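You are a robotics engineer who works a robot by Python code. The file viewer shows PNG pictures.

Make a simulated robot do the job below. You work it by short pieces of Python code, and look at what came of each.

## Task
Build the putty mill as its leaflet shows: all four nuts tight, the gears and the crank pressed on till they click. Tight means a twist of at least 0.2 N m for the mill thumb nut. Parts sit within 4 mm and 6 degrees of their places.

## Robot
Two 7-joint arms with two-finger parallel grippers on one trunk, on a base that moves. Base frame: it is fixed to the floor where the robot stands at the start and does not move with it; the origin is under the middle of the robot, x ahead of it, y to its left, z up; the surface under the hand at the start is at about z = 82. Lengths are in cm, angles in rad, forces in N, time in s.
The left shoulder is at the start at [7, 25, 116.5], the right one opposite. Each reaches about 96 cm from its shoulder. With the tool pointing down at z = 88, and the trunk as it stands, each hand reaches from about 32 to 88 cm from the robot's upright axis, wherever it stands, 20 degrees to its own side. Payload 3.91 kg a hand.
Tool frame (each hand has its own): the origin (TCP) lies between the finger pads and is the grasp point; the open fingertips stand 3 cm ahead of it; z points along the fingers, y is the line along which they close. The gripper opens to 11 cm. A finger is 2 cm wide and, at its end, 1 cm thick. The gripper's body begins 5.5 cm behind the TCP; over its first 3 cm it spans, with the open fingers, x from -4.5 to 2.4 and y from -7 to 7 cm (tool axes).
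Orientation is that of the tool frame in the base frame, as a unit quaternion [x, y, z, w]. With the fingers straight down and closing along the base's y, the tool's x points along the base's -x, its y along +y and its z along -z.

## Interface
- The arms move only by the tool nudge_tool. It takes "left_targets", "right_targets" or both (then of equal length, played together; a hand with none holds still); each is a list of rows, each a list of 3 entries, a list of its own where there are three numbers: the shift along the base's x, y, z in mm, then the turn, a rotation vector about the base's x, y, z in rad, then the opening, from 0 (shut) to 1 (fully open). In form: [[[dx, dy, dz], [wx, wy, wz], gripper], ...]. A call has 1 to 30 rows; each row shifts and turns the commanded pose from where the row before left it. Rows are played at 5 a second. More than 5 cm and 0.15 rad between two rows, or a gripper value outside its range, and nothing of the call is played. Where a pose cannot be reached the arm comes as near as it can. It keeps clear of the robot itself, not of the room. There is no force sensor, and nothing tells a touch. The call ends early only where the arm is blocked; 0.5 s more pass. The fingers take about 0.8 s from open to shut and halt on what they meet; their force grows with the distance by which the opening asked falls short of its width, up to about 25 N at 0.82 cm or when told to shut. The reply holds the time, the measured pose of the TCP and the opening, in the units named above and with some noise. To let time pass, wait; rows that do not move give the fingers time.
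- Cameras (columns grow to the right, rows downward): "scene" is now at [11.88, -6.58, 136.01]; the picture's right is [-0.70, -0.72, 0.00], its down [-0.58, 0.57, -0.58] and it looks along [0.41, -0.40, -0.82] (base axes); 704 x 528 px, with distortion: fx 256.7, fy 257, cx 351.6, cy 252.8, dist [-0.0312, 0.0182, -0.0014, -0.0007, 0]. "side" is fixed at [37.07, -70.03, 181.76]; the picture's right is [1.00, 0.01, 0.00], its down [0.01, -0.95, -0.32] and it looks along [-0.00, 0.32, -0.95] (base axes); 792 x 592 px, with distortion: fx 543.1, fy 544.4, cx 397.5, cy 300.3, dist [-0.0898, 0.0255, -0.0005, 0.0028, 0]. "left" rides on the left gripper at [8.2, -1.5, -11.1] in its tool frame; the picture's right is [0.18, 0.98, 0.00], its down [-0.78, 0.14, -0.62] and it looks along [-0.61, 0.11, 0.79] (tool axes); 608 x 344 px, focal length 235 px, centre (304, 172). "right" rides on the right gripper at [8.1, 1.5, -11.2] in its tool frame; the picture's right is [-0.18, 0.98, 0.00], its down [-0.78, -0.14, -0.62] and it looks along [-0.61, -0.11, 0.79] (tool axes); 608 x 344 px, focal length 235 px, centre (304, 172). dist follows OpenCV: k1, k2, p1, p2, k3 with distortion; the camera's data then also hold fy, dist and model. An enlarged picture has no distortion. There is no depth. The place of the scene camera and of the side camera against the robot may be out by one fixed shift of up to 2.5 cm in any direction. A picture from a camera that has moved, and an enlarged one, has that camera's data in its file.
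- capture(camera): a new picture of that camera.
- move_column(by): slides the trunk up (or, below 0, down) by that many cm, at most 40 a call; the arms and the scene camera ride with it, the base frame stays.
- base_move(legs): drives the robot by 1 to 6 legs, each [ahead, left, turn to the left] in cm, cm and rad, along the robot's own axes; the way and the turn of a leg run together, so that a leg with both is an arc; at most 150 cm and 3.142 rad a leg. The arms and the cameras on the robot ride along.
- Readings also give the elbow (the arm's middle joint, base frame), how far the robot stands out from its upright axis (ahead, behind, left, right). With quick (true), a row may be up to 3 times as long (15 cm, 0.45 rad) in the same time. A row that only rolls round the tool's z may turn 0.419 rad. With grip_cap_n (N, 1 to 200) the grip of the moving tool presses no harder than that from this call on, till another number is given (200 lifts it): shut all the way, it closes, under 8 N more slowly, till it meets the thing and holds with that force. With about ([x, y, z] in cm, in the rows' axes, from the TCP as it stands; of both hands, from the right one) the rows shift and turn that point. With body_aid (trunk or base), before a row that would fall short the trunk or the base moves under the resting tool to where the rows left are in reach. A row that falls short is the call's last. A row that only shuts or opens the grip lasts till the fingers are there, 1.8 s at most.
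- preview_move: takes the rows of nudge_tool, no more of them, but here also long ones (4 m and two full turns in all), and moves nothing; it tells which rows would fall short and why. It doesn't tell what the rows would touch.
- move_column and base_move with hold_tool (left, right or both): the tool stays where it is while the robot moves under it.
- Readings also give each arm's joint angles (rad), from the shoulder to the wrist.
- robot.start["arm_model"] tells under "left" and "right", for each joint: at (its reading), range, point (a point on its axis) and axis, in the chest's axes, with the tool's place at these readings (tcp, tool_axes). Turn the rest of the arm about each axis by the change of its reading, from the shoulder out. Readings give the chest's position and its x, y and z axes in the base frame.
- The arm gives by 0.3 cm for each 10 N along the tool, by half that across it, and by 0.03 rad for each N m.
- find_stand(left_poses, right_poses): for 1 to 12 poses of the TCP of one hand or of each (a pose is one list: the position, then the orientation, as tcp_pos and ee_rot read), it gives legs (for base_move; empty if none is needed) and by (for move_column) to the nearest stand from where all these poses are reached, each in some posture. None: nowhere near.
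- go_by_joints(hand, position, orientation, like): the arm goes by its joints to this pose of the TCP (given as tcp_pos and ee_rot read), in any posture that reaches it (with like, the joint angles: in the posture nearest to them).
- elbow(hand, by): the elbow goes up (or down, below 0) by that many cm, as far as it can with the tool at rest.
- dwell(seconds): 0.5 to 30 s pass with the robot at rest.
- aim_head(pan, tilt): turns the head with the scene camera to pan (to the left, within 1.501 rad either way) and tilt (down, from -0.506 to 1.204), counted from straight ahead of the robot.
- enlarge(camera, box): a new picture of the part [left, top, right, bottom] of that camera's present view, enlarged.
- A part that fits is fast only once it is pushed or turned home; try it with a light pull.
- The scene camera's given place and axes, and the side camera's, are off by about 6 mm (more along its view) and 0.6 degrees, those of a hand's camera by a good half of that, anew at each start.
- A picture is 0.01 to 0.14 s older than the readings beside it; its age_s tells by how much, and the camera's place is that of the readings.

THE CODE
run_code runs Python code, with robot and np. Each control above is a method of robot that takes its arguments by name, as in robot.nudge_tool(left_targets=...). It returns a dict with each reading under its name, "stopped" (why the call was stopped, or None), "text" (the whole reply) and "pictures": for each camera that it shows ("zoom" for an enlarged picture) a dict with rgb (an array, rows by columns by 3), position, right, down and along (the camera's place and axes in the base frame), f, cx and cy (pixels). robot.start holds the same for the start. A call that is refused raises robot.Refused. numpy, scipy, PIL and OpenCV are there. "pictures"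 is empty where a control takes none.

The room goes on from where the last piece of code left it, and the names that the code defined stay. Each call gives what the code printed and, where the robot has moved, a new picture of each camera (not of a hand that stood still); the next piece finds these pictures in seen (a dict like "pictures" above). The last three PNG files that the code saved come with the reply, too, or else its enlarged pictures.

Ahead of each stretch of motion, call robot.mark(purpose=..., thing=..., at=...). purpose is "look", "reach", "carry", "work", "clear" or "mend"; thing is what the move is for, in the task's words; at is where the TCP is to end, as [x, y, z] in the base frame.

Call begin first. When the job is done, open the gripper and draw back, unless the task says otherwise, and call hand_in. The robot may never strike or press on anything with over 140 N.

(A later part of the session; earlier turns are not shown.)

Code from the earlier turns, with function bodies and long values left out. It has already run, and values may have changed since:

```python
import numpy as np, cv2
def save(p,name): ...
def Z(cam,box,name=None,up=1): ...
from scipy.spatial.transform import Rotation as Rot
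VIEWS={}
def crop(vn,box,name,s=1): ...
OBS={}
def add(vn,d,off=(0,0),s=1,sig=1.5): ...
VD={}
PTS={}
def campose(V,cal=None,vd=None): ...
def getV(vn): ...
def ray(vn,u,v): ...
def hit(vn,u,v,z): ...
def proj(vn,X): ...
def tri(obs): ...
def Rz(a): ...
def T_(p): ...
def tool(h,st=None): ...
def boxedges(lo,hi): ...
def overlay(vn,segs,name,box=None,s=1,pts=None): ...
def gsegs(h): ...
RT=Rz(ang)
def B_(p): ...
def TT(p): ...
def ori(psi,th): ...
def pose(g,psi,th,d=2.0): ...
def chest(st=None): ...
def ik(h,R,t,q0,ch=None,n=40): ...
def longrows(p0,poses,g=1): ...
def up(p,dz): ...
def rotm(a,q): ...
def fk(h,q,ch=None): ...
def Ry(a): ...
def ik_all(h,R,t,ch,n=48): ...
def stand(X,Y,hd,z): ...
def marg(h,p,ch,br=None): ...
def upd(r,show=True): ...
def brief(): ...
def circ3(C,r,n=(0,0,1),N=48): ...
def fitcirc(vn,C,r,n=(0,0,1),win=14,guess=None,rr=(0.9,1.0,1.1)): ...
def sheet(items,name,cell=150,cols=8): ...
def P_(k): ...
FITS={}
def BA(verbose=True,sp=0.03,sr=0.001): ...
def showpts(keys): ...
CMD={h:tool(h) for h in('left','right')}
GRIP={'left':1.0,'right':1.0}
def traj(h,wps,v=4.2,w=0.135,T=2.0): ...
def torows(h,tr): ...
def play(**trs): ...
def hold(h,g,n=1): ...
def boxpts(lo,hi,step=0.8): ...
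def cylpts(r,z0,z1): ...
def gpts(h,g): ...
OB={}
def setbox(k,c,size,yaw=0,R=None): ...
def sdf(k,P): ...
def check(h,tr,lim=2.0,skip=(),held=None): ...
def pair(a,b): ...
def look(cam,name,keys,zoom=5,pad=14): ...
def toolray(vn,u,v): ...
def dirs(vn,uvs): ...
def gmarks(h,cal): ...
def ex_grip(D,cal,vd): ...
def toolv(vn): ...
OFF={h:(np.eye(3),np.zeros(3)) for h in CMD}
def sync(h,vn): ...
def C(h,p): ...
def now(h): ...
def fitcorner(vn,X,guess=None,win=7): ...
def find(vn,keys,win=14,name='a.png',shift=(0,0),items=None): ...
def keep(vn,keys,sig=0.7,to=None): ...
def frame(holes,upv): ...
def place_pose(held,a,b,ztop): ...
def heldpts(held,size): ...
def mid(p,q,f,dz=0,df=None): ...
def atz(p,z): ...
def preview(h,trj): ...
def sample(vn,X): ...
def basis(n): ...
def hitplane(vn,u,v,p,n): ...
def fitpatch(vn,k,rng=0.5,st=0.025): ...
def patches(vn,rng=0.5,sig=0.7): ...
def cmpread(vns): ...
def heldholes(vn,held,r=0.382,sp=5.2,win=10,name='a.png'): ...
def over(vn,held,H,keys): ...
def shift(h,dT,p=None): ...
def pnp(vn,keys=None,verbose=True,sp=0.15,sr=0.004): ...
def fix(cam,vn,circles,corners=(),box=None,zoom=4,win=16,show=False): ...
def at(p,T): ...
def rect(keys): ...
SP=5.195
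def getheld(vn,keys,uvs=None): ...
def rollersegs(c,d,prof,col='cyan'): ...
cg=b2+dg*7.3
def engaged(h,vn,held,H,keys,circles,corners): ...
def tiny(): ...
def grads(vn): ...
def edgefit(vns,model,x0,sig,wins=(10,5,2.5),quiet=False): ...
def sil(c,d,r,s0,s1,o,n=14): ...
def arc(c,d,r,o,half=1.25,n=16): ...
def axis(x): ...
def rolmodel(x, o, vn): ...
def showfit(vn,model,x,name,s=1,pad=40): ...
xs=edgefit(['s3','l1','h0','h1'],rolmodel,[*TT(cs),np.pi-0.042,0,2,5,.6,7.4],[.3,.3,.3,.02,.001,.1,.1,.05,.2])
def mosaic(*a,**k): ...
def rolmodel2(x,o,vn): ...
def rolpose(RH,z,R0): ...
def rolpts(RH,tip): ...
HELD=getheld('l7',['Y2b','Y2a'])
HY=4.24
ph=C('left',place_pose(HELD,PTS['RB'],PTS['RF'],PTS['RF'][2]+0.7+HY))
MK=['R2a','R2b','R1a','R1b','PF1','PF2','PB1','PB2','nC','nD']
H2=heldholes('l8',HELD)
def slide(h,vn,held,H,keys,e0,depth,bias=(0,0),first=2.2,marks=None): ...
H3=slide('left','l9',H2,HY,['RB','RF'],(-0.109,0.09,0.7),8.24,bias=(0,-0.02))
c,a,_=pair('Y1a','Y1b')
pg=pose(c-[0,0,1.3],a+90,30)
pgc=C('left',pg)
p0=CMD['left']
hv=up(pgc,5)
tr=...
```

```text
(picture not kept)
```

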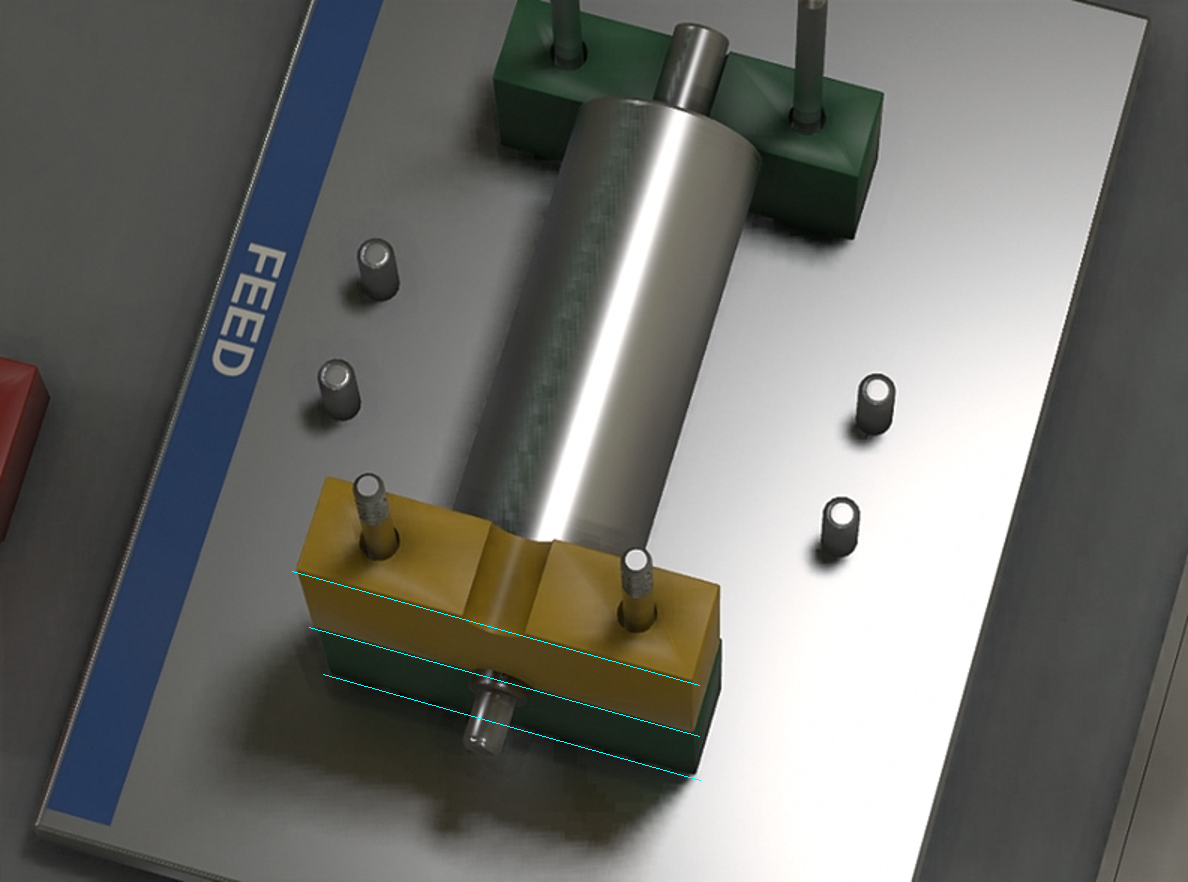

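```python
mosaic('right',[465,50,600,170],5,'r12s'); crop('r12s',(0,0,*VIEWS['r12s']['rgb'].shape[1::-1]),'b.png',1.3)
pgc=C('left',pg)
r=play(left=traj('left',[(pgc,0.88,2.5)])+[(*pgc,0.0)])
fix('left','l12',['nB','crank','gK'],[],box=[0,0,420,230],zoom=4,win=22)
it=find('l12',['Y1a','Y1b'],win=22); HELD=getheld('l12',['Y1b','Y1a']); OB.pop('Y1')
OFF['left']=(Rot.from_rotvec(B_([-0.002,0,0])).as_matrix(),B_([0.2,-0.04,-0.09]))
ph=C('left',place_pose(HELD,PTS['LB'],PTS['LF'],PTS['LF'][2]+0.7+HY)); p0=CMD['left']; print(ph[0]@ori(90,30).T)
tr=traj('left',[(shift('left',[0,0,5]),0,2.5),(at(mid(p0,ph,0.4),(45,-2,100)),),(at(ph,TT(ph[1])+[0,1.5,3]),),(ph,0,2)])
check('left',tr,held=heldpts(HELD,(8.0,2,HY)),lim=2.5)
```

```text
t 67.7 left tcpT [45.78  8.61 86.56] err mm [-1.01  1.87  1.85] mrad [-1.1  1.9  0.1] w 8.0 q [ 1.11  0.62 -1.5   1.55 -1.54  1.71 -2.26] chest z 126.07
l12 pnp 2 pts, median err 0.01 [] [ 0.4 -0.6  0.3] [-1.1 -0.3  0.8]
spacing 5.1961478600539435
{'holes': array([[ 0.73 , -2.608,  0.933],
       [ 0.73 ,  2.587,  0.95 ]]), 'up': array([ 0.503,  0.003, -0.865])}
[[ 1.     0.     0.004]
 [-0.     1.     0.004]
 [-0.004 -0.004  1.   ]]
left 17 rows; near: {('fing', 'table'): (2.1, 0), ('held', 'table'): (0.51, 0), ('held', 'nA'): (2.34, 0), ('held', 'WT'): (2.49, 2), ('held', 'LF'): (0.58, 16), ('held', 'LB'): (0.58, 16), ('fing', 'LB'): (2.47, 16)} | joint margin 0.25 (6, 2) end q [ 1.19  0.3  -1.41  1.91 -1.84  1.2  -0.11]
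at 68 s; pictures: scene, left, side, b.png, t.png, a.png
```

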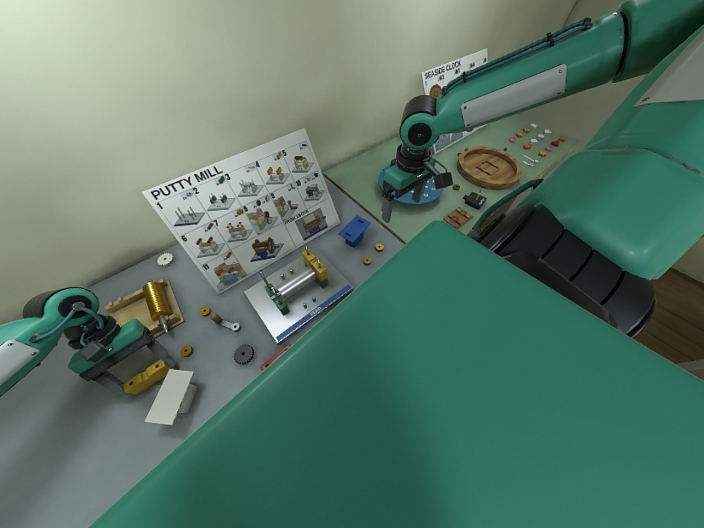

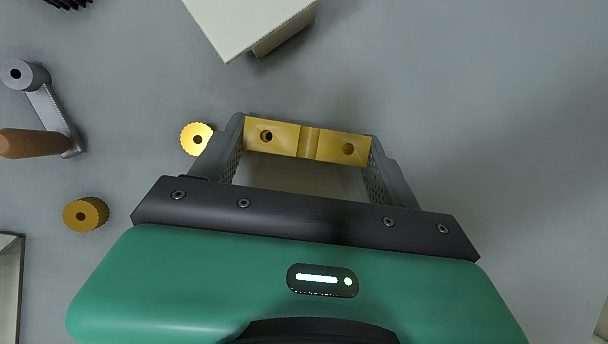

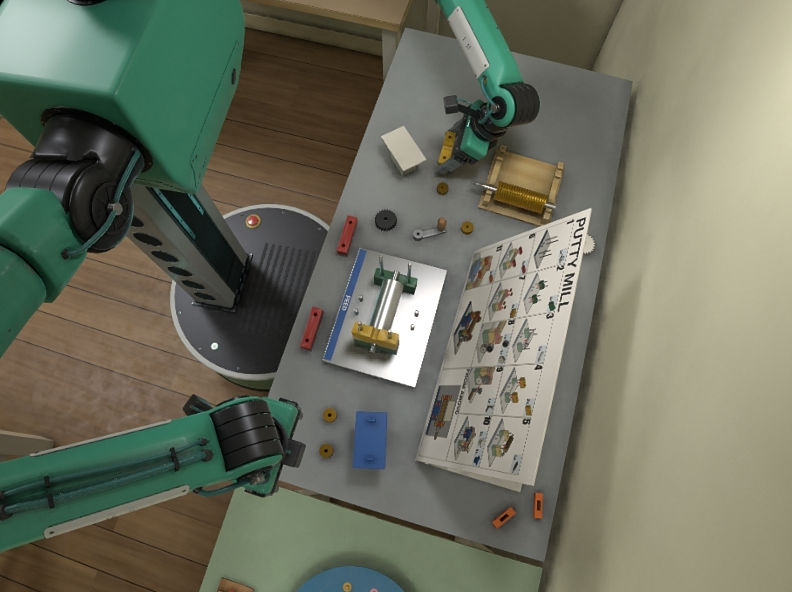

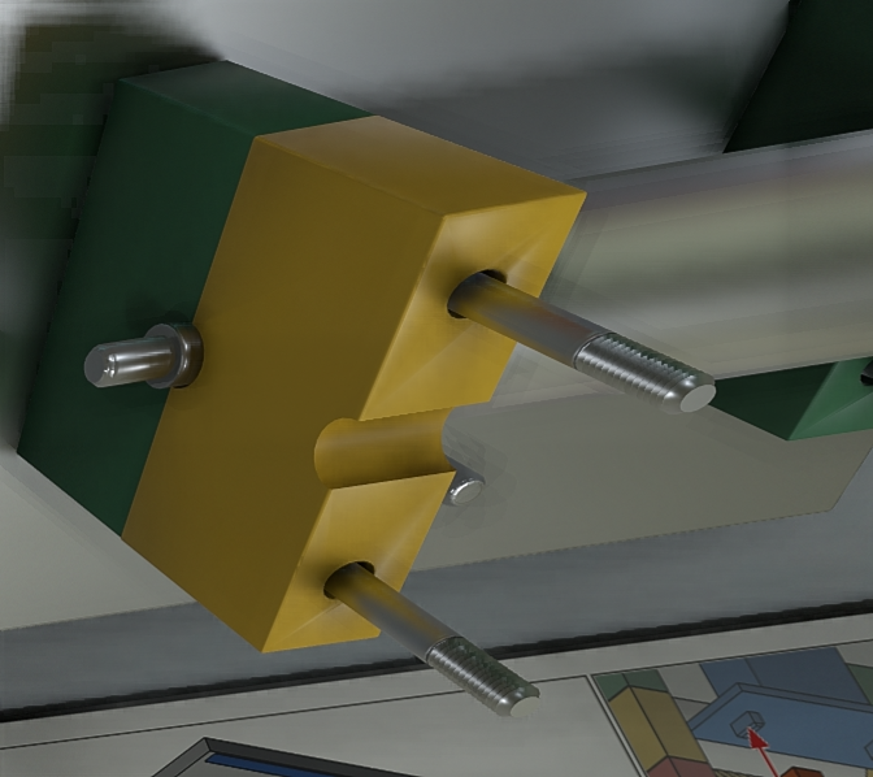

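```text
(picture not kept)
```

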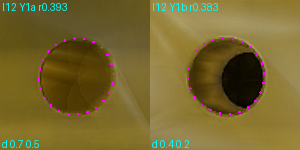

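```python
robot.mark(purpose='carry',thing='yellow block',at=list(up(ph,-8.9)[1]))
r=play(left=tr)
fix('left','l13',MK+['RB','RF','crank','gK'],['Sb','Sd'],box=[0,0,560,230],zoom=4,win=18)
H2=heldholes('l13',HELD); over('l13',H2,HY,['LB','LF'])
def err(vn,held,H,keys):
    R,t=toolv(vn); HW=held['holes']@R.T+t; E=(HW-R@held['up']*H-np.array([P_(k) for k in keys]))@RT; return E.mean(0),np.abs(E[0]-E[-1]).max()
e0,dd=err('l13',H2,HY,['LB','LF']); print(e0,dd)
if dd<0.06 and np.abs(e0[:2]).max()<0.25 and abs(e0[2]-0.7)<0.2:
    H3=slide('left','l14',H2,HY,['LB','LF'],e0,8.2,bias=(0,0.0),marks=MK+['RB','RF'])
    fix('left','l15',MK+['LB'],['Sb','Sd'],zoom=3,box=[0,0,608,225]); over('l15',H3,HY,['LB','LF'])
```

```text
t 71.7 left tcpT [ 42.38 -21.43 100.77] err mm [-3.39  0.33  1.59] mrad [2.5 3.4 2. ] w 8.0 q [ 1.2   0.31 -1.41  1.93 -1.84  1.2  -0.1 ] chest z 125.8
l13 pnp 14 pts, median err 0.17 [] [-0.3  0.8 -0.4] [ 0.3  0.1 -0. ]
slip mm (tool) [[-0.11, 0.12, -0.07], [-0.1, 0.05, -0.06]] spacing 5.188200972675125
LB bottom hole - stud top mm [-0.62  0.63  7.32]
LF bottom hole - stud top mm [-0.53  0.67  7.5 ]
tilt mrad [3.1 0. ]
[-0.057  0.065  0.741] 0.017258521851928776
t 73.0 left tcpT [ 42.6  -21.66  98.43] err mm [-1.79 -1.33  0.19] mrad [ 2.7  2.  -3.4] w 8.0 q [ 1.17  0.31 -1.44  1.91 -1.87  1.18 -0.12] chest z 125.8
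l14 pnp 11 pts, median err 0.14 [] [ 0.8 -0.2 -0. ] [-0.9 -0.6 -0.3]
slip mm (tool) [[-0.0, -0.03, -0.0], [0.03, -0.07, 0.02]] spacing 5.1837037368728485
LB bottom hole - stud top mm [  0.47  -0.29 -15.2 ]
LF bottom hole - stud top mm [  0.6   -0.27 -15.  ]
tilt mrad [ 3.6 -0.7]
t 74.4 left tcpT [ 42.52 -21.56  91.85] err mm [-2.05 -0.58  1.3 ] mrad [3. 0. 0.] w 8.0 q [ 1.08  0.31 -1.5   1.85 -1.96  1.1  -0.17] chest z 125.8
l15 pnp 8 pts, median err 0.35 [] [-0.3  0.8 -0.9] [-0.6  1.7 -0.1]
LB bottom hole - stud top mm [ -0.65   0.63 -80.84]
LF bottom hole - stud top mm [ -0.52   0.62 -80.75]
tilt mrad [1.5 0.2]
at 74 s; pictures: scene, left, side, a.png, t.png
```

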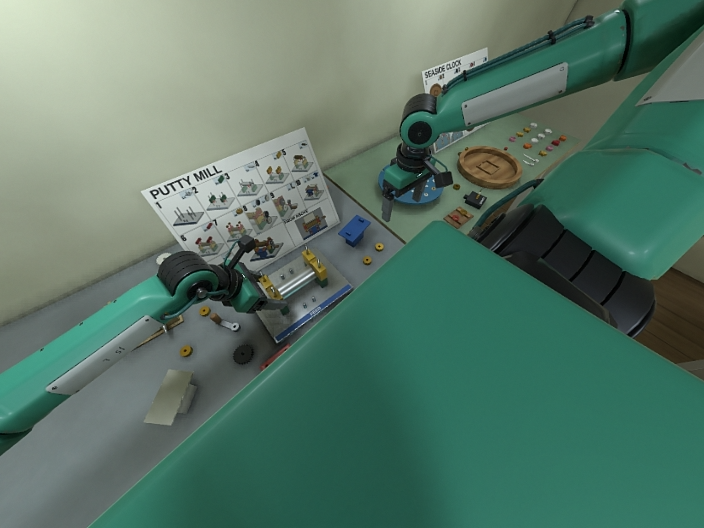

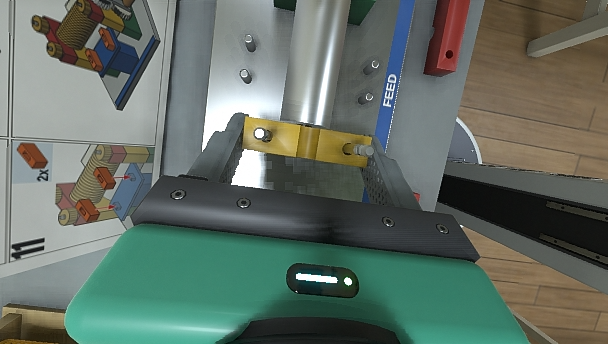

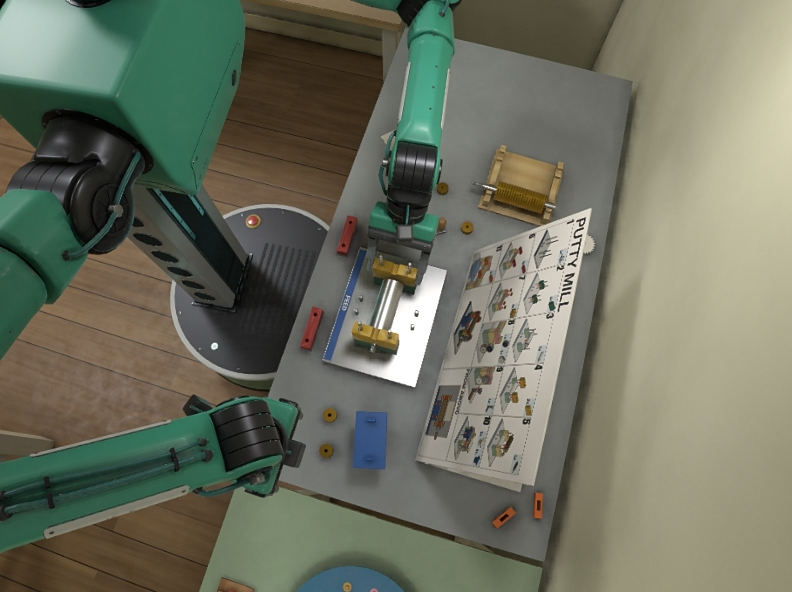

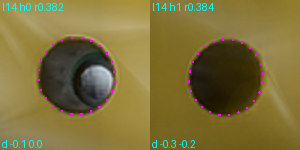

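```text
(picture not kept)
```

```python
setbox('Y1',(42.52,-22.5,89.33),(8.0,2,4.24))
def grmodel(x,o,vn):
    c,d=axis(x); r,hl,rj,sh=x[5:9]
    L=[arc(c+d*hl,d,r,o),arc(c+d*sh,d,rj,o,1.0,6)]+sil(c,d,rj,hl+.4,sh-.3,o,8)+sil(c,d,0.4,sh+.2,sh+1.2,o,5)
    if vn in('s3','r0','l1'): L+=[arc(c-d*hl,d,r,o)]+sil(c,d,rj,-7.1,-hl-1.2,o,6)
    return L
xg=edgefit(['s3','l1','l2','h0','h1','r0'],grmodel,[*TT(cg),xs[3],0,2,5,.6,7.43],[.3,.3,.1,.01,.001,.1,.05,.01,.05]); print(xg)
showfit('s3',grmodel,xg,'a.png',1.5); showfit('l2',grmodel,xg,'b.png')
c,d=axis(xg); pr=pose(TT(c+d*0.15),np.rad2deg(xg[3])-180,0,d=1.8); prc=C('left',pr); p0=CMD['left']; hv=up(prc,5)
tr=hold('left',0.88); GRIP['left']=0.88
tr+=traj('left',[(shift('left',[0,3,8]),0.88,3),(at(mid(p0,hv,0.55),(50,-5,100)),0.7),(up(hv,3),0.6),(hv,0.6,2.5)])
check('left',tr,lim=2.5); check('left',[(*prc,0.55)],lim=2.5)
```

```text
edges 336 inl 0.84 med 0.26
[61.623  1.689 85.37   3.094  0.     1.996  4.992  0.595  7.435]
left 20 rows; near: {('fing', 'LF'): (1.82, 0), ('fing', 'LB'): (2.06, 2), ('fing', 'G1'): (1.66, 0), ('fing', 'Y1'): (0.64, 1), ('fing', 'rolG'): (2.11, 19)} | joint margin 0.53 (6, 14) end q [ 1.34  0.41 -1.6   1.36 -1.75  1.41 -2.31]
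left 1 rows; near: {('fing', 'table'): (2.22, 0), ('fing', 'rackbase'): (1.52, 0), ('fing', 'rolG'): (0.99, 0)} | joint margin 0.68 (7, 0) end q [ 1.31  0.38 -1.68  1.3  -1.75  1.31 -2.32]
at 74 s; pictures: a.png, b.png
```

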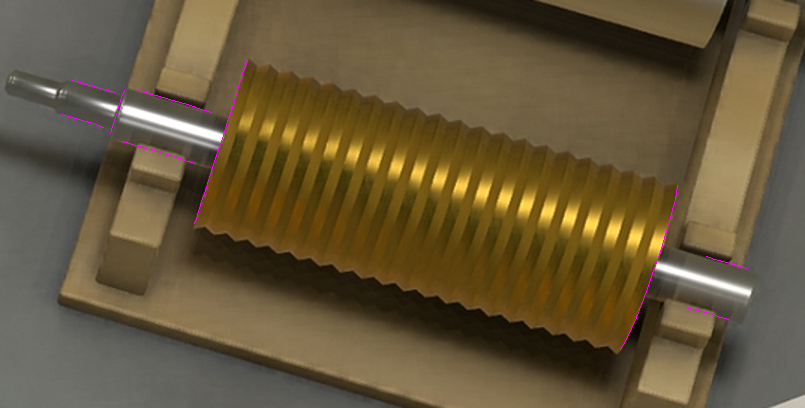

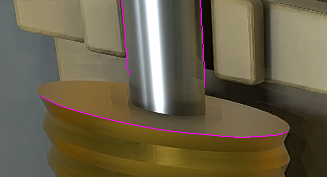

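```python
robot.mark(purpose='clear',thing='yellow block',at=list(p0[1]+B_([0,3,8])))
r=play(left=tr[:1])
robot.mark(purpose='reach',thing='grooved roller',at=list(prc[1]))
r=play(left=tr[1:])
fix('left','l16',['gW'],['stL'],box=[0,0,420,200],zoom=4,win=22)
x3=edgefit(['l16'],grmodel,xg,[.3,.3,.05,.005,.001,.001,.001,.001,.001],wins=(16,6,2.5)); print(x3)
showfit('l16',grmodel,x3,'a.png',1,pad=150); sync('left','l16')
```

```text
t 75.1 left tcpT [ 42.47 -21.4   91.94] err mm [-2.59  1.04  2.2 ] mrad [ 4.5 -1.2  0.4] w 9.71 q [ 1.08  0.31 -1.5   1.85 -1.96  1.09 -0.17] chest z 125.8
t 79.4 left tcpT [61.33  1.71 92.15] err mm [-3.47  0.55  0.7 ] mrad [3.8 2.2 0.5] w 6.59 q [ 1.34  0.43 -1.59  1.39 -1.76  1.42 -2.3 ] chest z 126.03
l16 pnp 2 pts, median err 0.12 [] [-0.3 -0.6  0.7] [-1.7  1.3  0.2]
edges 42 inl 0.74 med 0.24
[61.616  1.651 85.361  3.094  0.     1.996  4.992  0.595  7.435]
offset cmd-true mm [ 3.11 -0.42 -0.17] mrad [-3.9 -2.4 -0.1]
at 79 s; pictures: scene, left, side, t.png, a.png
```

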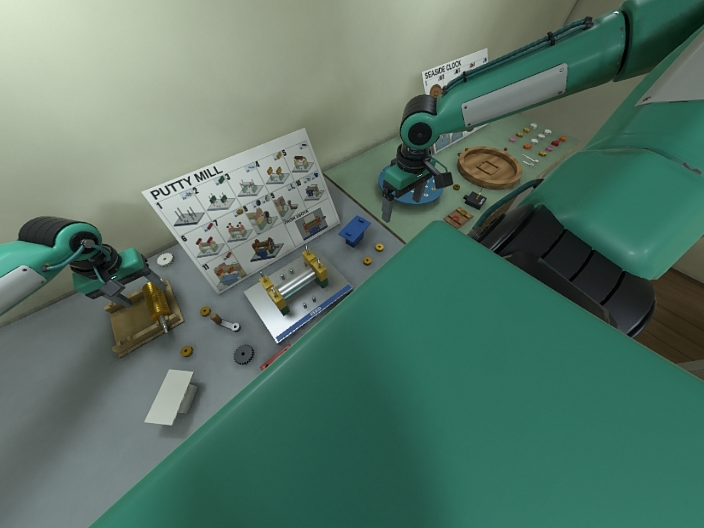

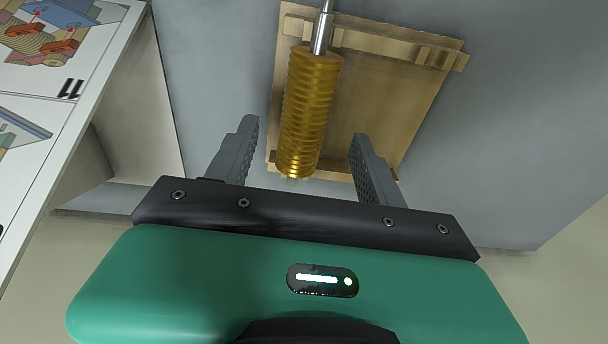

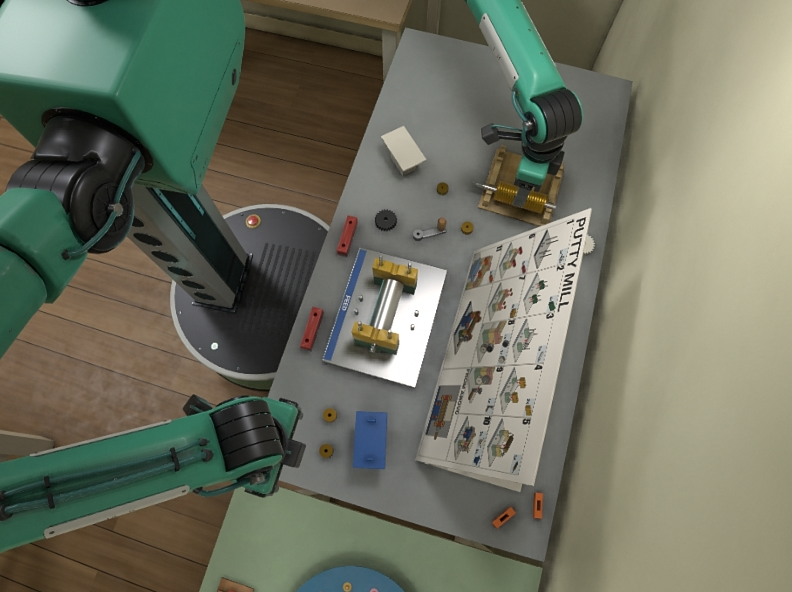

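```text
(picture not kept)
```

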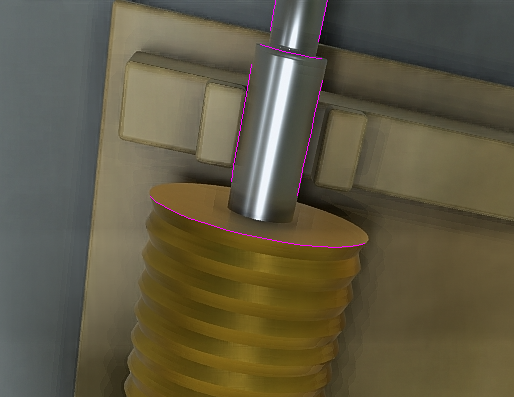

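```python
OFF['left']=(OFF['left'][0],OFF['left'][1]+B_([-0.04,0,-0.04]))
prc=C('left',pr)
r=play(left=traj('left',[(prc,0.52,2.2)])+[(*prc,0.0)])
fix('left','l17',['gW'],['stL'],box=[0,0,420,200],zoom=4,win=22)
x3=edgefit(['l17'],grmodel,xg,[.3,.3,.05,.005,.001,.001,.001,.001,.001],wins=(20,8,2.5)); print(x3)
showfit('l17',grmodel,x3,'a.png',0.7,pad=100)
R,t=toolv('l17'); c,d=axis(x3); RH=dict(c=R.T@(c-t),d=R.T@d); print(RH); OB.pop('rolG')
OFF['left']=(Rot.from_rotvec(B_([0.001,0.001,0.001])).as_matrix(),B_([0.2,0,-0.1]))
ph=C('left',rolpose(RH,94.2,ori(90,0))); p0=CMD['left']
tr=traj('left',[(up(p0,6),0,2.2),(at(mid(p0,ph,0.3),(51,-4,101)),0,3.6),(atz(mid(p0,ph,0.85,df=1),103),0,3.6),(atz(ph,101.5),0,3),(ph,0,2.2)])
check('left',tr,held=rolpts(RH,10),lim=2.5,skip=('rackA','rackB'))
```

```text
t 81.8 left tcpT [61.46  1.85 87.31] err mm [-2.89  1.95  1.96] mrad [6.1 0.7 0.6] w 3.96 q [ 1.27  0.4  -1.62  1.33 -1.81  1.35 -2.31] chest z 126.03
Traceback (most recent call last):
  File "code37", line 18, in fix
    keep(vn,[k for _,k,F in it if abs(F['r']/RAD[k]-1)<0.07],0.6); e=pnp(vn,verbose=False)
                                                                     ~~~^^^^^^^^^^^^^^^^^^
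  File "code37", line 11, in pnp
    s=least_squares(f,np.zeros(6),loss='soft_l1',f_scale=1.5,x_scale=[.1]*3+[.003]*3); VD[vn]=s.x; e=np.linalg.norm(proj(vn,X)-U[:,:2],axis=1)
  File "code37", line 10, in f
    VD[vn]=x; return np.r_[((proj(vn,X)-U[:,:2])/U[:,2:]).ravel(),x/([sp]*3+[sr]*3)]
                             ~~~~^^^^^^
  File "code9", line 28, in proj
    V,vd=getV(vn); R,t=campose(V,vd=vd); c=(np.asarray(X,float)-t)@R
                                            ~~~~~~~~~~~~~~~~~~~^~
ValueError: operands could not be broadcast together with shapes (0,) (3,)
at 82 s; pictures: scene, left, side, t.png
```

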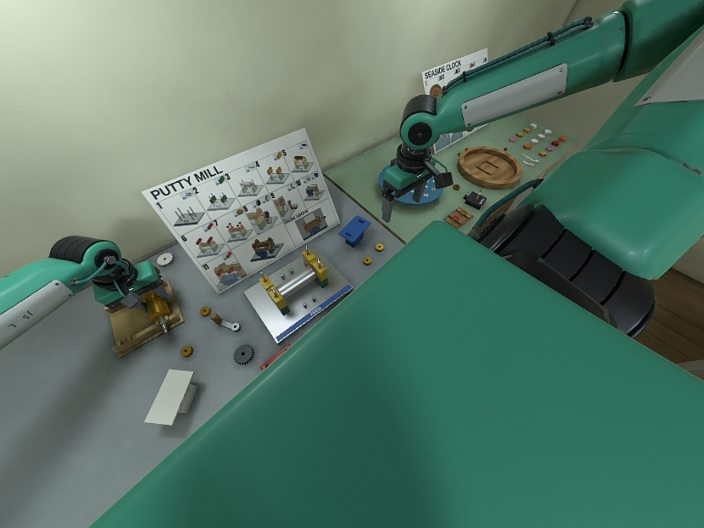

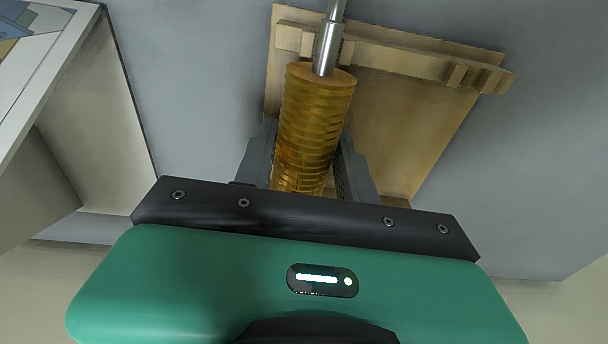

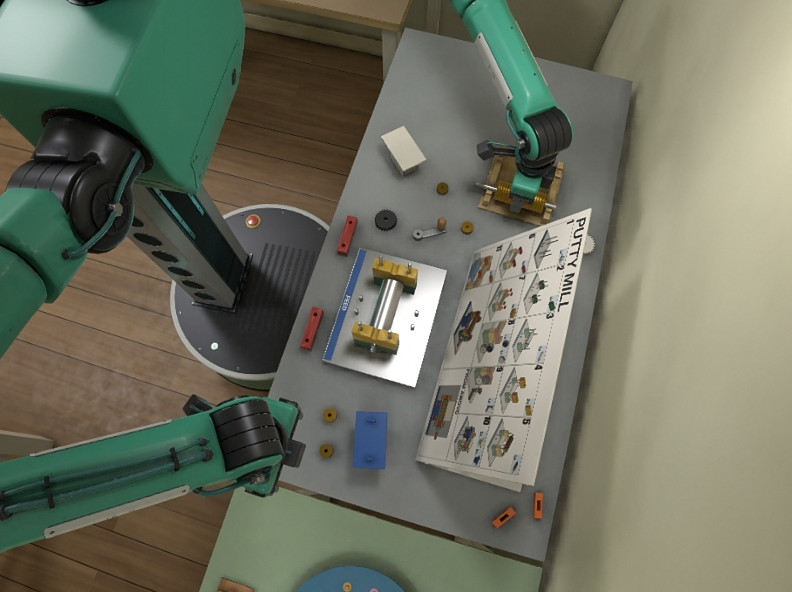

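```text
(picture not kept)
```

```python
_pnp=pnp
def pnp(vn,*a,**k):
    if not [1 for (v,kk) in OBS if v==vn and kk in PTS]: VD.pop(vn,None); print(vn,'no marks'); return {}
    return _pnp(vn,*a,**k)
VD.pop('l17',None)
x3=edgefit(['l17'],grmodel,xg,[.3,.3,.15,.008,.003,.001,.001,.001,.001],wins=(20,8,2.5)); print(x3)
showfit('l17',grmodel,x3,'a.png',0.7,pad=100)
R,t=toolv('l17'); c,d=axis(x3); RH=dict(c=R.T@(c-t),d=R.T@d); print(RH); OB.pop('rolG')
OFF['left']=(Rot.from_rotvec(B_([0.001,0.001,0.001])).as_matrix(),B_([0.2,0,-0.1]))
ph=C('left',rolpose(RH,94.2,ori(90,0))); p0=CMD['left']
tr=traj('left',[(up(p0,6),0,2.2),(at(mid(p0,ph,0.3),(51,-4,101)),0,3.6),(atz(mid(p0,ph,0.85,df=1),103),0,3.6),(atz(ph,101.5),0,3),(ph,0,2.2)])
check('left',tr,held=rolpts(RH,10),lim=2.5,skip=('rackA','rackB'))
```

```text
edges 43 inl 0.93 med 0.20
[61.738  1.769 85.371  3.095 -0.     1.996  4.992  0.595  7.435]
{'c': array([-0.286, -0.009,  1.807]), 'd': array([ 1.   ,  0.001, -0.003])}
left 22 rows; near: {('fing', 'rackbase'): (2.14, 0), ('held', 'table'): (2.04, 0), ('held', 'rackbase'): (1.34, 0), ('held', 'LF'): (1.0, 21), ('held', 'LB'): (0.91, 21), ('held', 'RF'): (0.96, 20), ('held', 'RB'): (0.87, 20), ('held', 'Y2'): (0.7, 21), ('held', 'Y1'): (0.69, 21)} | joint margin 0.28 (2, 19) end q [ 1.29 -0.12 -1.58  1.52 -1.85  1.59 -0.02]
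at 82 s; pictures: a.png
```

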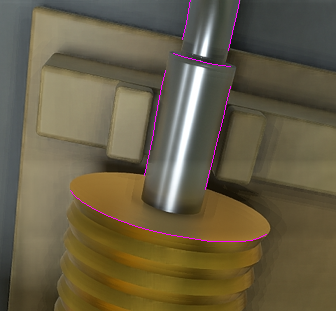

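```python
robot.mark(purpose='carry',thing='grooved roller',at=list(up(ph,-2.8)[1]))
r=play(left=tr)
fix('left','l18',MK+['RB'],['Sb','Sd'],box=[0,0,608,230],zoom=4,win=22)
def rolfit(vn,RH,model,x):
    R,t=toolv(vn); c=R@RH['c']+t; d=TT(R@RH['d']); x0=[*TT(c),np.arctan2(d[1],d[0]),np.arcsin(d[2]),*x[5:]]; print(np.array(x0))
    x4=edgefit([vn],model,x0,[.3,.3,.05,.01,.01,.001,.001,.001,.001]); print(x4); return x4
x4=rolfit('l18',RH,grmodel,xg); showfit('l18',grmodel,x4,'a.png',0.9,pad=250)
```

```text
t 86.7 left tcpT [ 42.41 -28.95  96.03] err mm [-3.43  0.69  1.24] mrad [ 1.5 -0.3 -0.4] w 3.96 q [ 1.3  -0.11 -1.58  1.55 -1.84  1.58  0.01] chest z 126.03
l18 pnp 12 pts, median err 0.23 [('PF1', 2.7)] [ 0.5  0.4 -0. ] [ 1.4  0.6 -1.9]
[ 42.572 -28.712  94.175  -1.568  -0.002   1.996   4.992   0.595   7.435]
edges 41 inl 0.98 med 0.18
[ 42.567 -28.706  94.182  -1.567  -0.004   1.996   4.992   0.595   7.435]
at 87 s; pictures: scene, left, side, t.png, a.png
```

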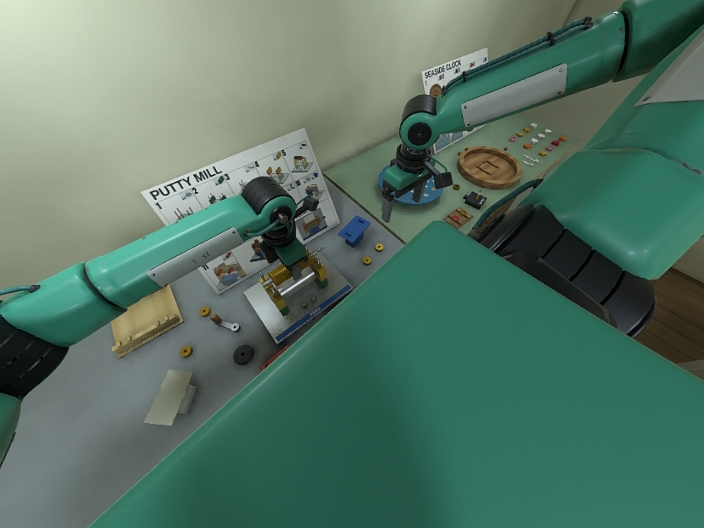

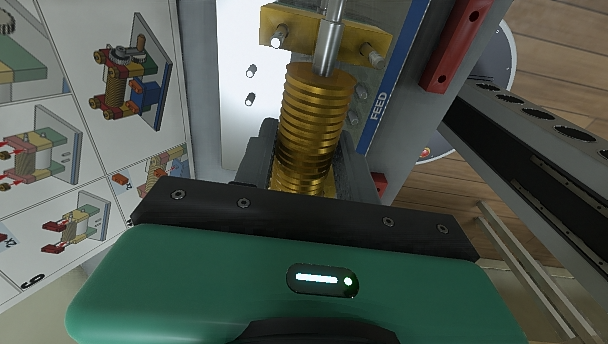

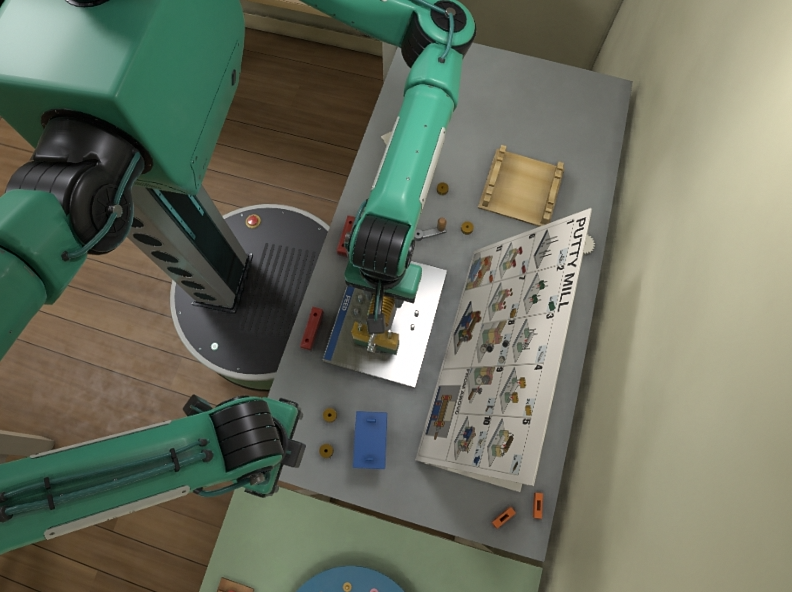

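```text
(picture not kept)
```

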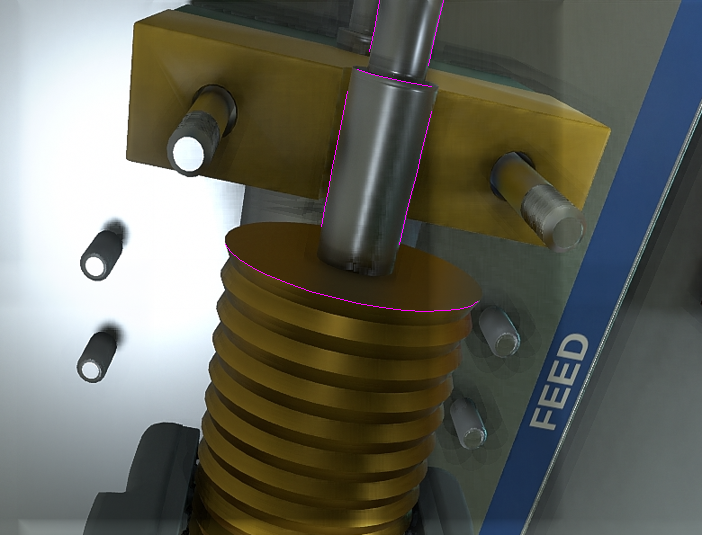

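```python
r=play(left=traj('left',[(shift('left',[0,0,-0.5]),0,0.8),(shift('left',[0,0,-2.78]),0,0.7)],T=1.5))
fix('left','l19',MK+['RB'],['Sb','Sd'],box=[0,0,608,230],zoom=3,win=22)
x4=rolfit('l19',RH,grmodel,xg); showfit('l19',grmodel,x4,'a.png',1.2,pad=180)
```

```text
t 88.4 left tcpT [ 42.6  -29.05  93.34] err mm [-1.5  -0.35  2.14] mrad [ 1.5 -0.3 -0.4] w 3.96 q [ 1.26 -0.11 -1.62  1.53 -1.87  1.55 -0.  ] chest z 126.03
l19 pnp 10 pts, median err 0.14 [] [-0.1 -0.9  0.3] [-0.4  1.4 -1.1]
[ 42.553 -28.715  91.418  -1.568  -0.001   1.996   4.992   0.595   7.435]
edges 42 inl 0.88 med 0.19
[ 42.535 -28.708  91.414  -1.566  -0.002   1.996   4.992   0.595   7.435]
at 88 s; pictures: scene, left, side, t.png, a.png
```

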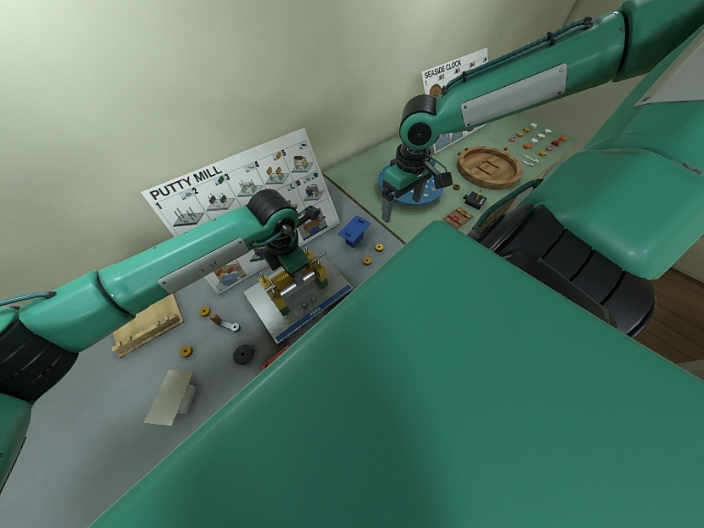

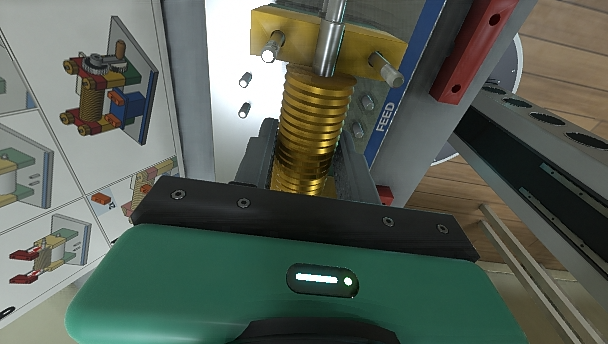

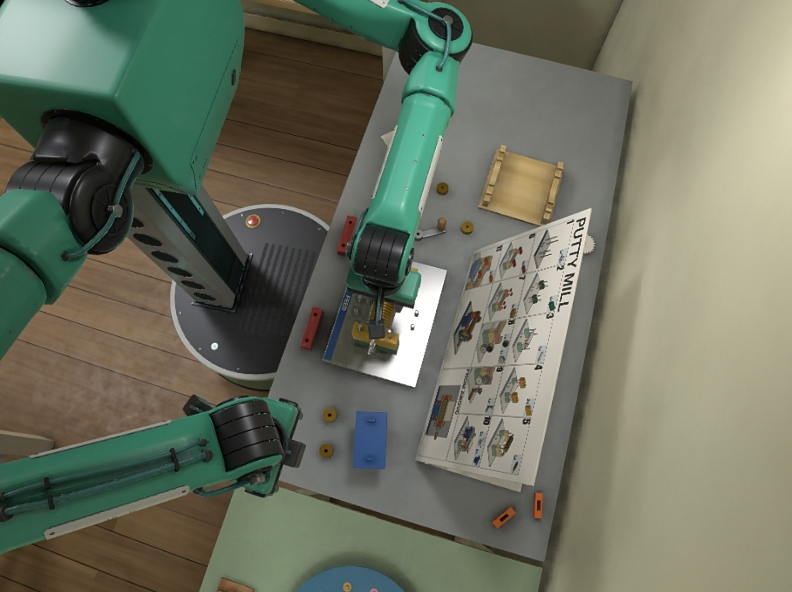

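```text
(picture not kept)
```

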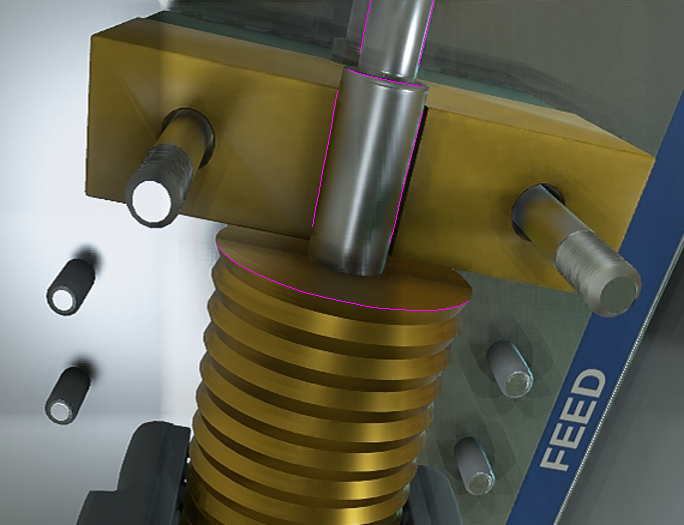

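```python
setbox('rolG',(42.55,-28.72,91.42),(4,10,4)); setbox('axG',(42.55,-30,91.42),(1.2,17.4,1.2))
c,a,_=pair('R1a','R1b'); HR=c[2]-81.83; print(c,a,HR); pg=pose(c-[0,0,0.85],a+90,0); pgc=C('left',pg); p0=CMD['left']; hv=up(pgc,5)
tr=hold('left',0.55); GRIP['left']=0.55
tr+=traj('left',[(up(p0,7.5),0.6,3),(at(mid(p0,hv,0.6),(33,-18,101.5)),0.85),(up(hv,5),0.9),(hv,0.9,2.5)])
check('left',tr,lim=2.5); check('left',[(*pgc,0.88)],lim=2.5); preview('left',tr+[(*pgc,0.88)])
```

```text
[ 30.354 -15.11   83.982] -87.97517108299897 2.151954920994271
left 19 rows; near: {('fing', 'rolS'): (1.35, 0), ('fing', 'rolG'): (0.82, 0), ('fing', 'axG'): (2.22, 0)} | joint margin 0.28 (2, 0) end q [ 1.28  0.2  -1.82  2.08 -1.97  1.45 -1.26]
left 1 rows; near: {('fing', 'table'): (0.17, 0), ('fing', 'plate'): (2.01, 0), ('fing', 'R1'): (0.61, 0)} | joint margin 0.50 (4, 0) end q [ 1.29  0.17 -1.96  2.01 -2.02  1.31 -1.24]
preview: every row is in reach
at 88 s; pictures: scene, side
```

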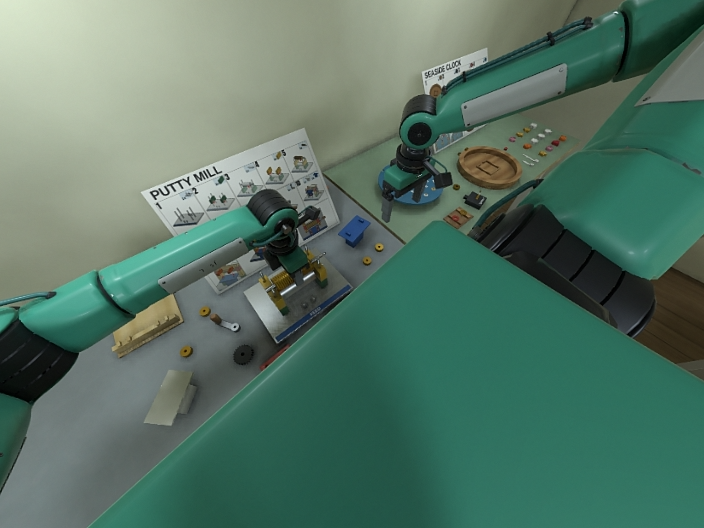

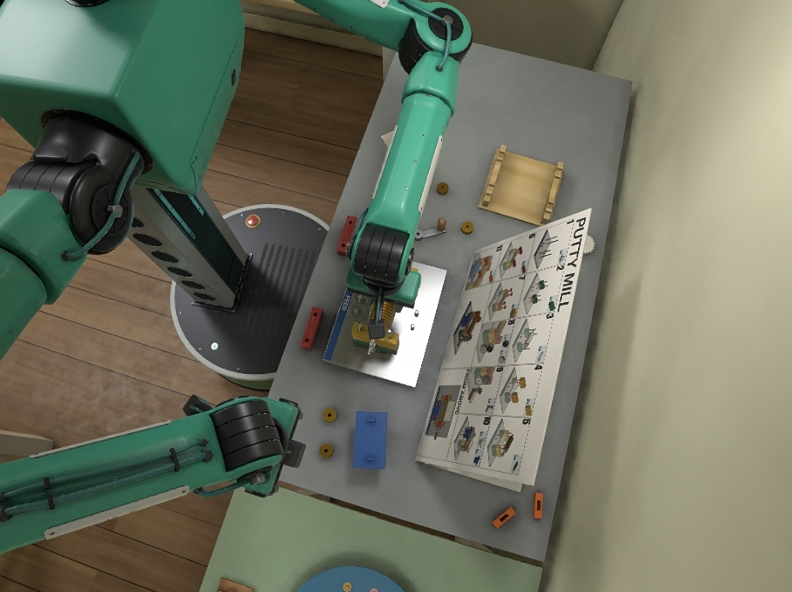

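```python
robot.mark(purpose='clear',thing='grooved roller',at=list(up(p0,7.5)[1]))
r=play(left=tr[:1])
robot.mark(purpose='reach',thing='red cap',at=list(pgc[1]))
r=play(left=tr[1:])
fix('left','l20',['R1a','R1b','R2a','R2b','gK','crank','nA','nB','PF1','PF2'],['Sd','Sb'],box=[0,0,480,230],zoom=4,win=22); sync('left','l20')
pg=pose(c-[0,0,0.7],a+90,0); pgc=C('left',pg)
if np.abs(OFF['left'][1]).max()<0.45:
    r=play(left=traj('left',[(pgc,0.88,2.2)])+[(*pgc,0.0)])
    fix('left','l21',['R2a','R2b','gK','crank','nA','nB','PF1','PF2'],['Sd','Sb'],box=[0,0,480,230],zoom=4,win=22)
    it=find('l21',['R1a','R1b'],win=22); HELD=getheld('l21',['R1b','R1a'])
```

```text
t 88.9 left tcpT [ 42.5  -29.    93.26] err mm [-2.48  0.22  1.34] mrad [ 1.5 -0.3 -0.4] w 6.05 q [ 1.26 -0.11 -1.62  1.53 -1.87  1.55 -0.  ] chest z 126.03
t 93.0 left tcpT [ 30.42 -15.    90.14] err mm [-1.36  1.12  1.08] mrad [ 1.6 -4.7 -3.2] w 9.85 q [ 1.3   0.2  -1.83  2.1  -1.97  1.45 -1.24] chest z 125.88
l20 pnp 8 pts, median err 0.58 [] [-0.   0.4  0.5] [2.9 4.1 0.2]
offset cmd-true mm [ 1.77 -1.28 -1.32] mrad [-4.5 -1.7  3.9]
t 95.2 left tcpT [ 30.33 -15.25  85.24] err mm [-2.01 -0.11  0.9 ] mrad [-1.1 -1.1  4.1] w 7.97 q [ 1.22  0.2  -1.9   2.03 -2.07  1.38 -1.25] chest z 125.88
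l21 pnp 1 pts, median err 0.01 [] [-0.3  0.  -0.2] [ 0.2  0.4 -0.3]
spacing 5.171685254909909
{'holes': array([[-0.1  , -2.608,  1.312],
       [-0.139,  2.587,  1.28 ]]), 'up': array([-0.001, -0.006, -1.   ])}
at 95 s; pictures: scene, left, side, t.png, a.png
```

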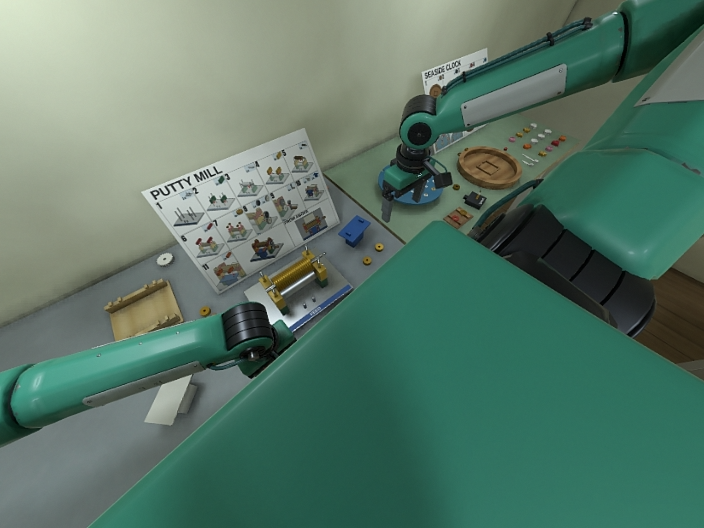

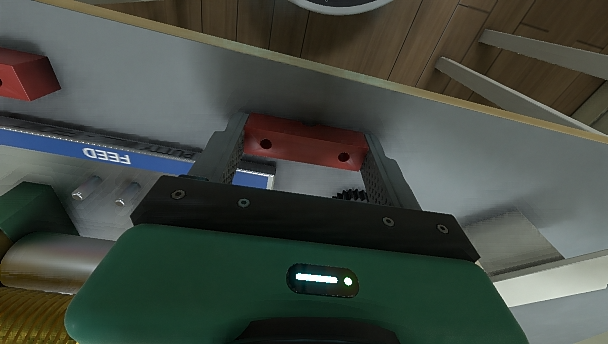

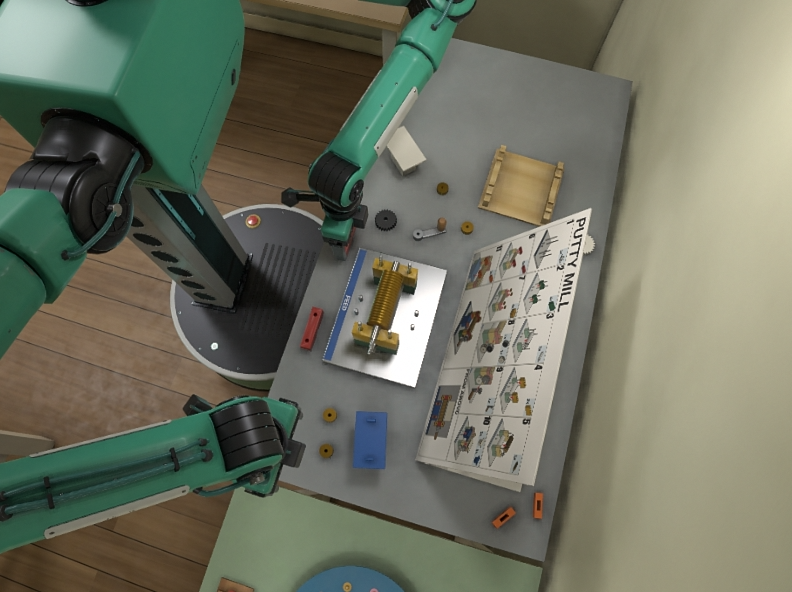

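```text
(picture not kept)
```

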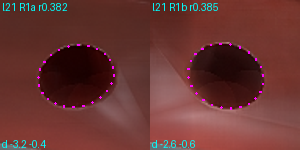

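```python
def heldflat(vn,uvs,upv=(0,0,-1.)):
    upv=np.array(upv); O_=[toolray(vn,*uv) for uv in uvs]; o=O_[0][0]; Q=np.array([d/(d@-upv) for _,d in O_]); Hn=o+Q*SP/np.linalg.norm(Q[0]-Q[1]); held=dict(holes=Hn,up=upv); print(held); return held
HELD=heldflat('l21',[FITS[('l21',k)]['uv'] for k in('R1b','R1a')]); OB.pop('R1'); HR=2.15
OFF['left']=(Rot.from_rotvec(B_([-0.001,0,0.001])).as_matrix(),B_([0.21,0,-0.1]))
ph=C('left',place_pose(HELD,PTS['LB'],PTS['LF'],PTS['LF'][2]+0.7+HR)); p0=CMD['left']; print(ph[0]@ori(90,0).T)
tr=traj('left',[(shift('left',[0,0,5]),0,2.5),(at(mid(p0,ph,0.5),(32,-16,100)),),(at(ph,TT(ph[1])+[-1,0.5,3]),),(ph,0,2)])
check('left',tr,held=heldpts(HELD,(8.0,2,HR)),lim=2.5)
robot.mark(purpose='carry',thing='red cap',at=list(up(ph,-4.55)[1]))
r=play(left=tr)
MK=['R2a','R2b','PF1','PF2','PB1','PB2','nC','nD','gK','crank','nA','nB']
fix('left','l22',MK+['LF','LB'],['Sb','Sd'],box=[0,0,560,230],zoom=4,win=18,show=True)
H2=heldholes('l22',HELD); over('l22',H2,HR,['LB','LF'])
```

```text
{'holes': array([[-0.084, -2.606,  1.286],
       [-0.144,  2.589,  1.286]]), 'up': array([ 0.,  0., -1.])}
[[ 1.    -0.014  0.   ]
 [ 0.014  1.     0.001]
 [-0.    -0.001  1.   ]]
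left 17 rows; near: {('fing', 'table'): (0.98, 0), ('fing', 'plate'): (2.27, 0), ('held', 'table'): (0.53, 0), ('held', 'plate'): (2.01, 0), ('held', 'LF'): (0.57, 16), ('held', 'LB'): (0.57, 16), ('fing', 'LF'): (1.74, 16), ('fing', 'LB'): (1.54, 16)} | joint margin 0.33 (6, 13) end q [ 1.32  0.04 -1.52  1.71 -1.81  1.64  0.01]
t 99.0 left tcpT [ 42.52 -22.56  99.29] err mm [-2.13  0.78 -0.59] mrad [ 6.2  3.6 -0.1] w 7.97 q [ 1.32  0.05 -1.52  1.73 -1.81  1.65  0.02] chest z 125.84
l22 pnp 10 pts, median err 1.29 [('L05', 3.2), ('FEED', 2.4)] [-5.9 -2.1 -2.3] [  8.3 -19.4  -4.2]
slip mm (tool) [[-0.01, -0.07, 0.0], [-0.01, -0.14, 0.0]] spacing 5.187429004983903
LB bottom hole - stud top mm [-2.79 -1.74  4.45]
LF bottom hole - stud top mm [-2.69 -1.61  3.74]
tilt mrad [-13.9 -16.3]
at 99 s; pictures: scene, left, side, t.png, b.png, a.png
```

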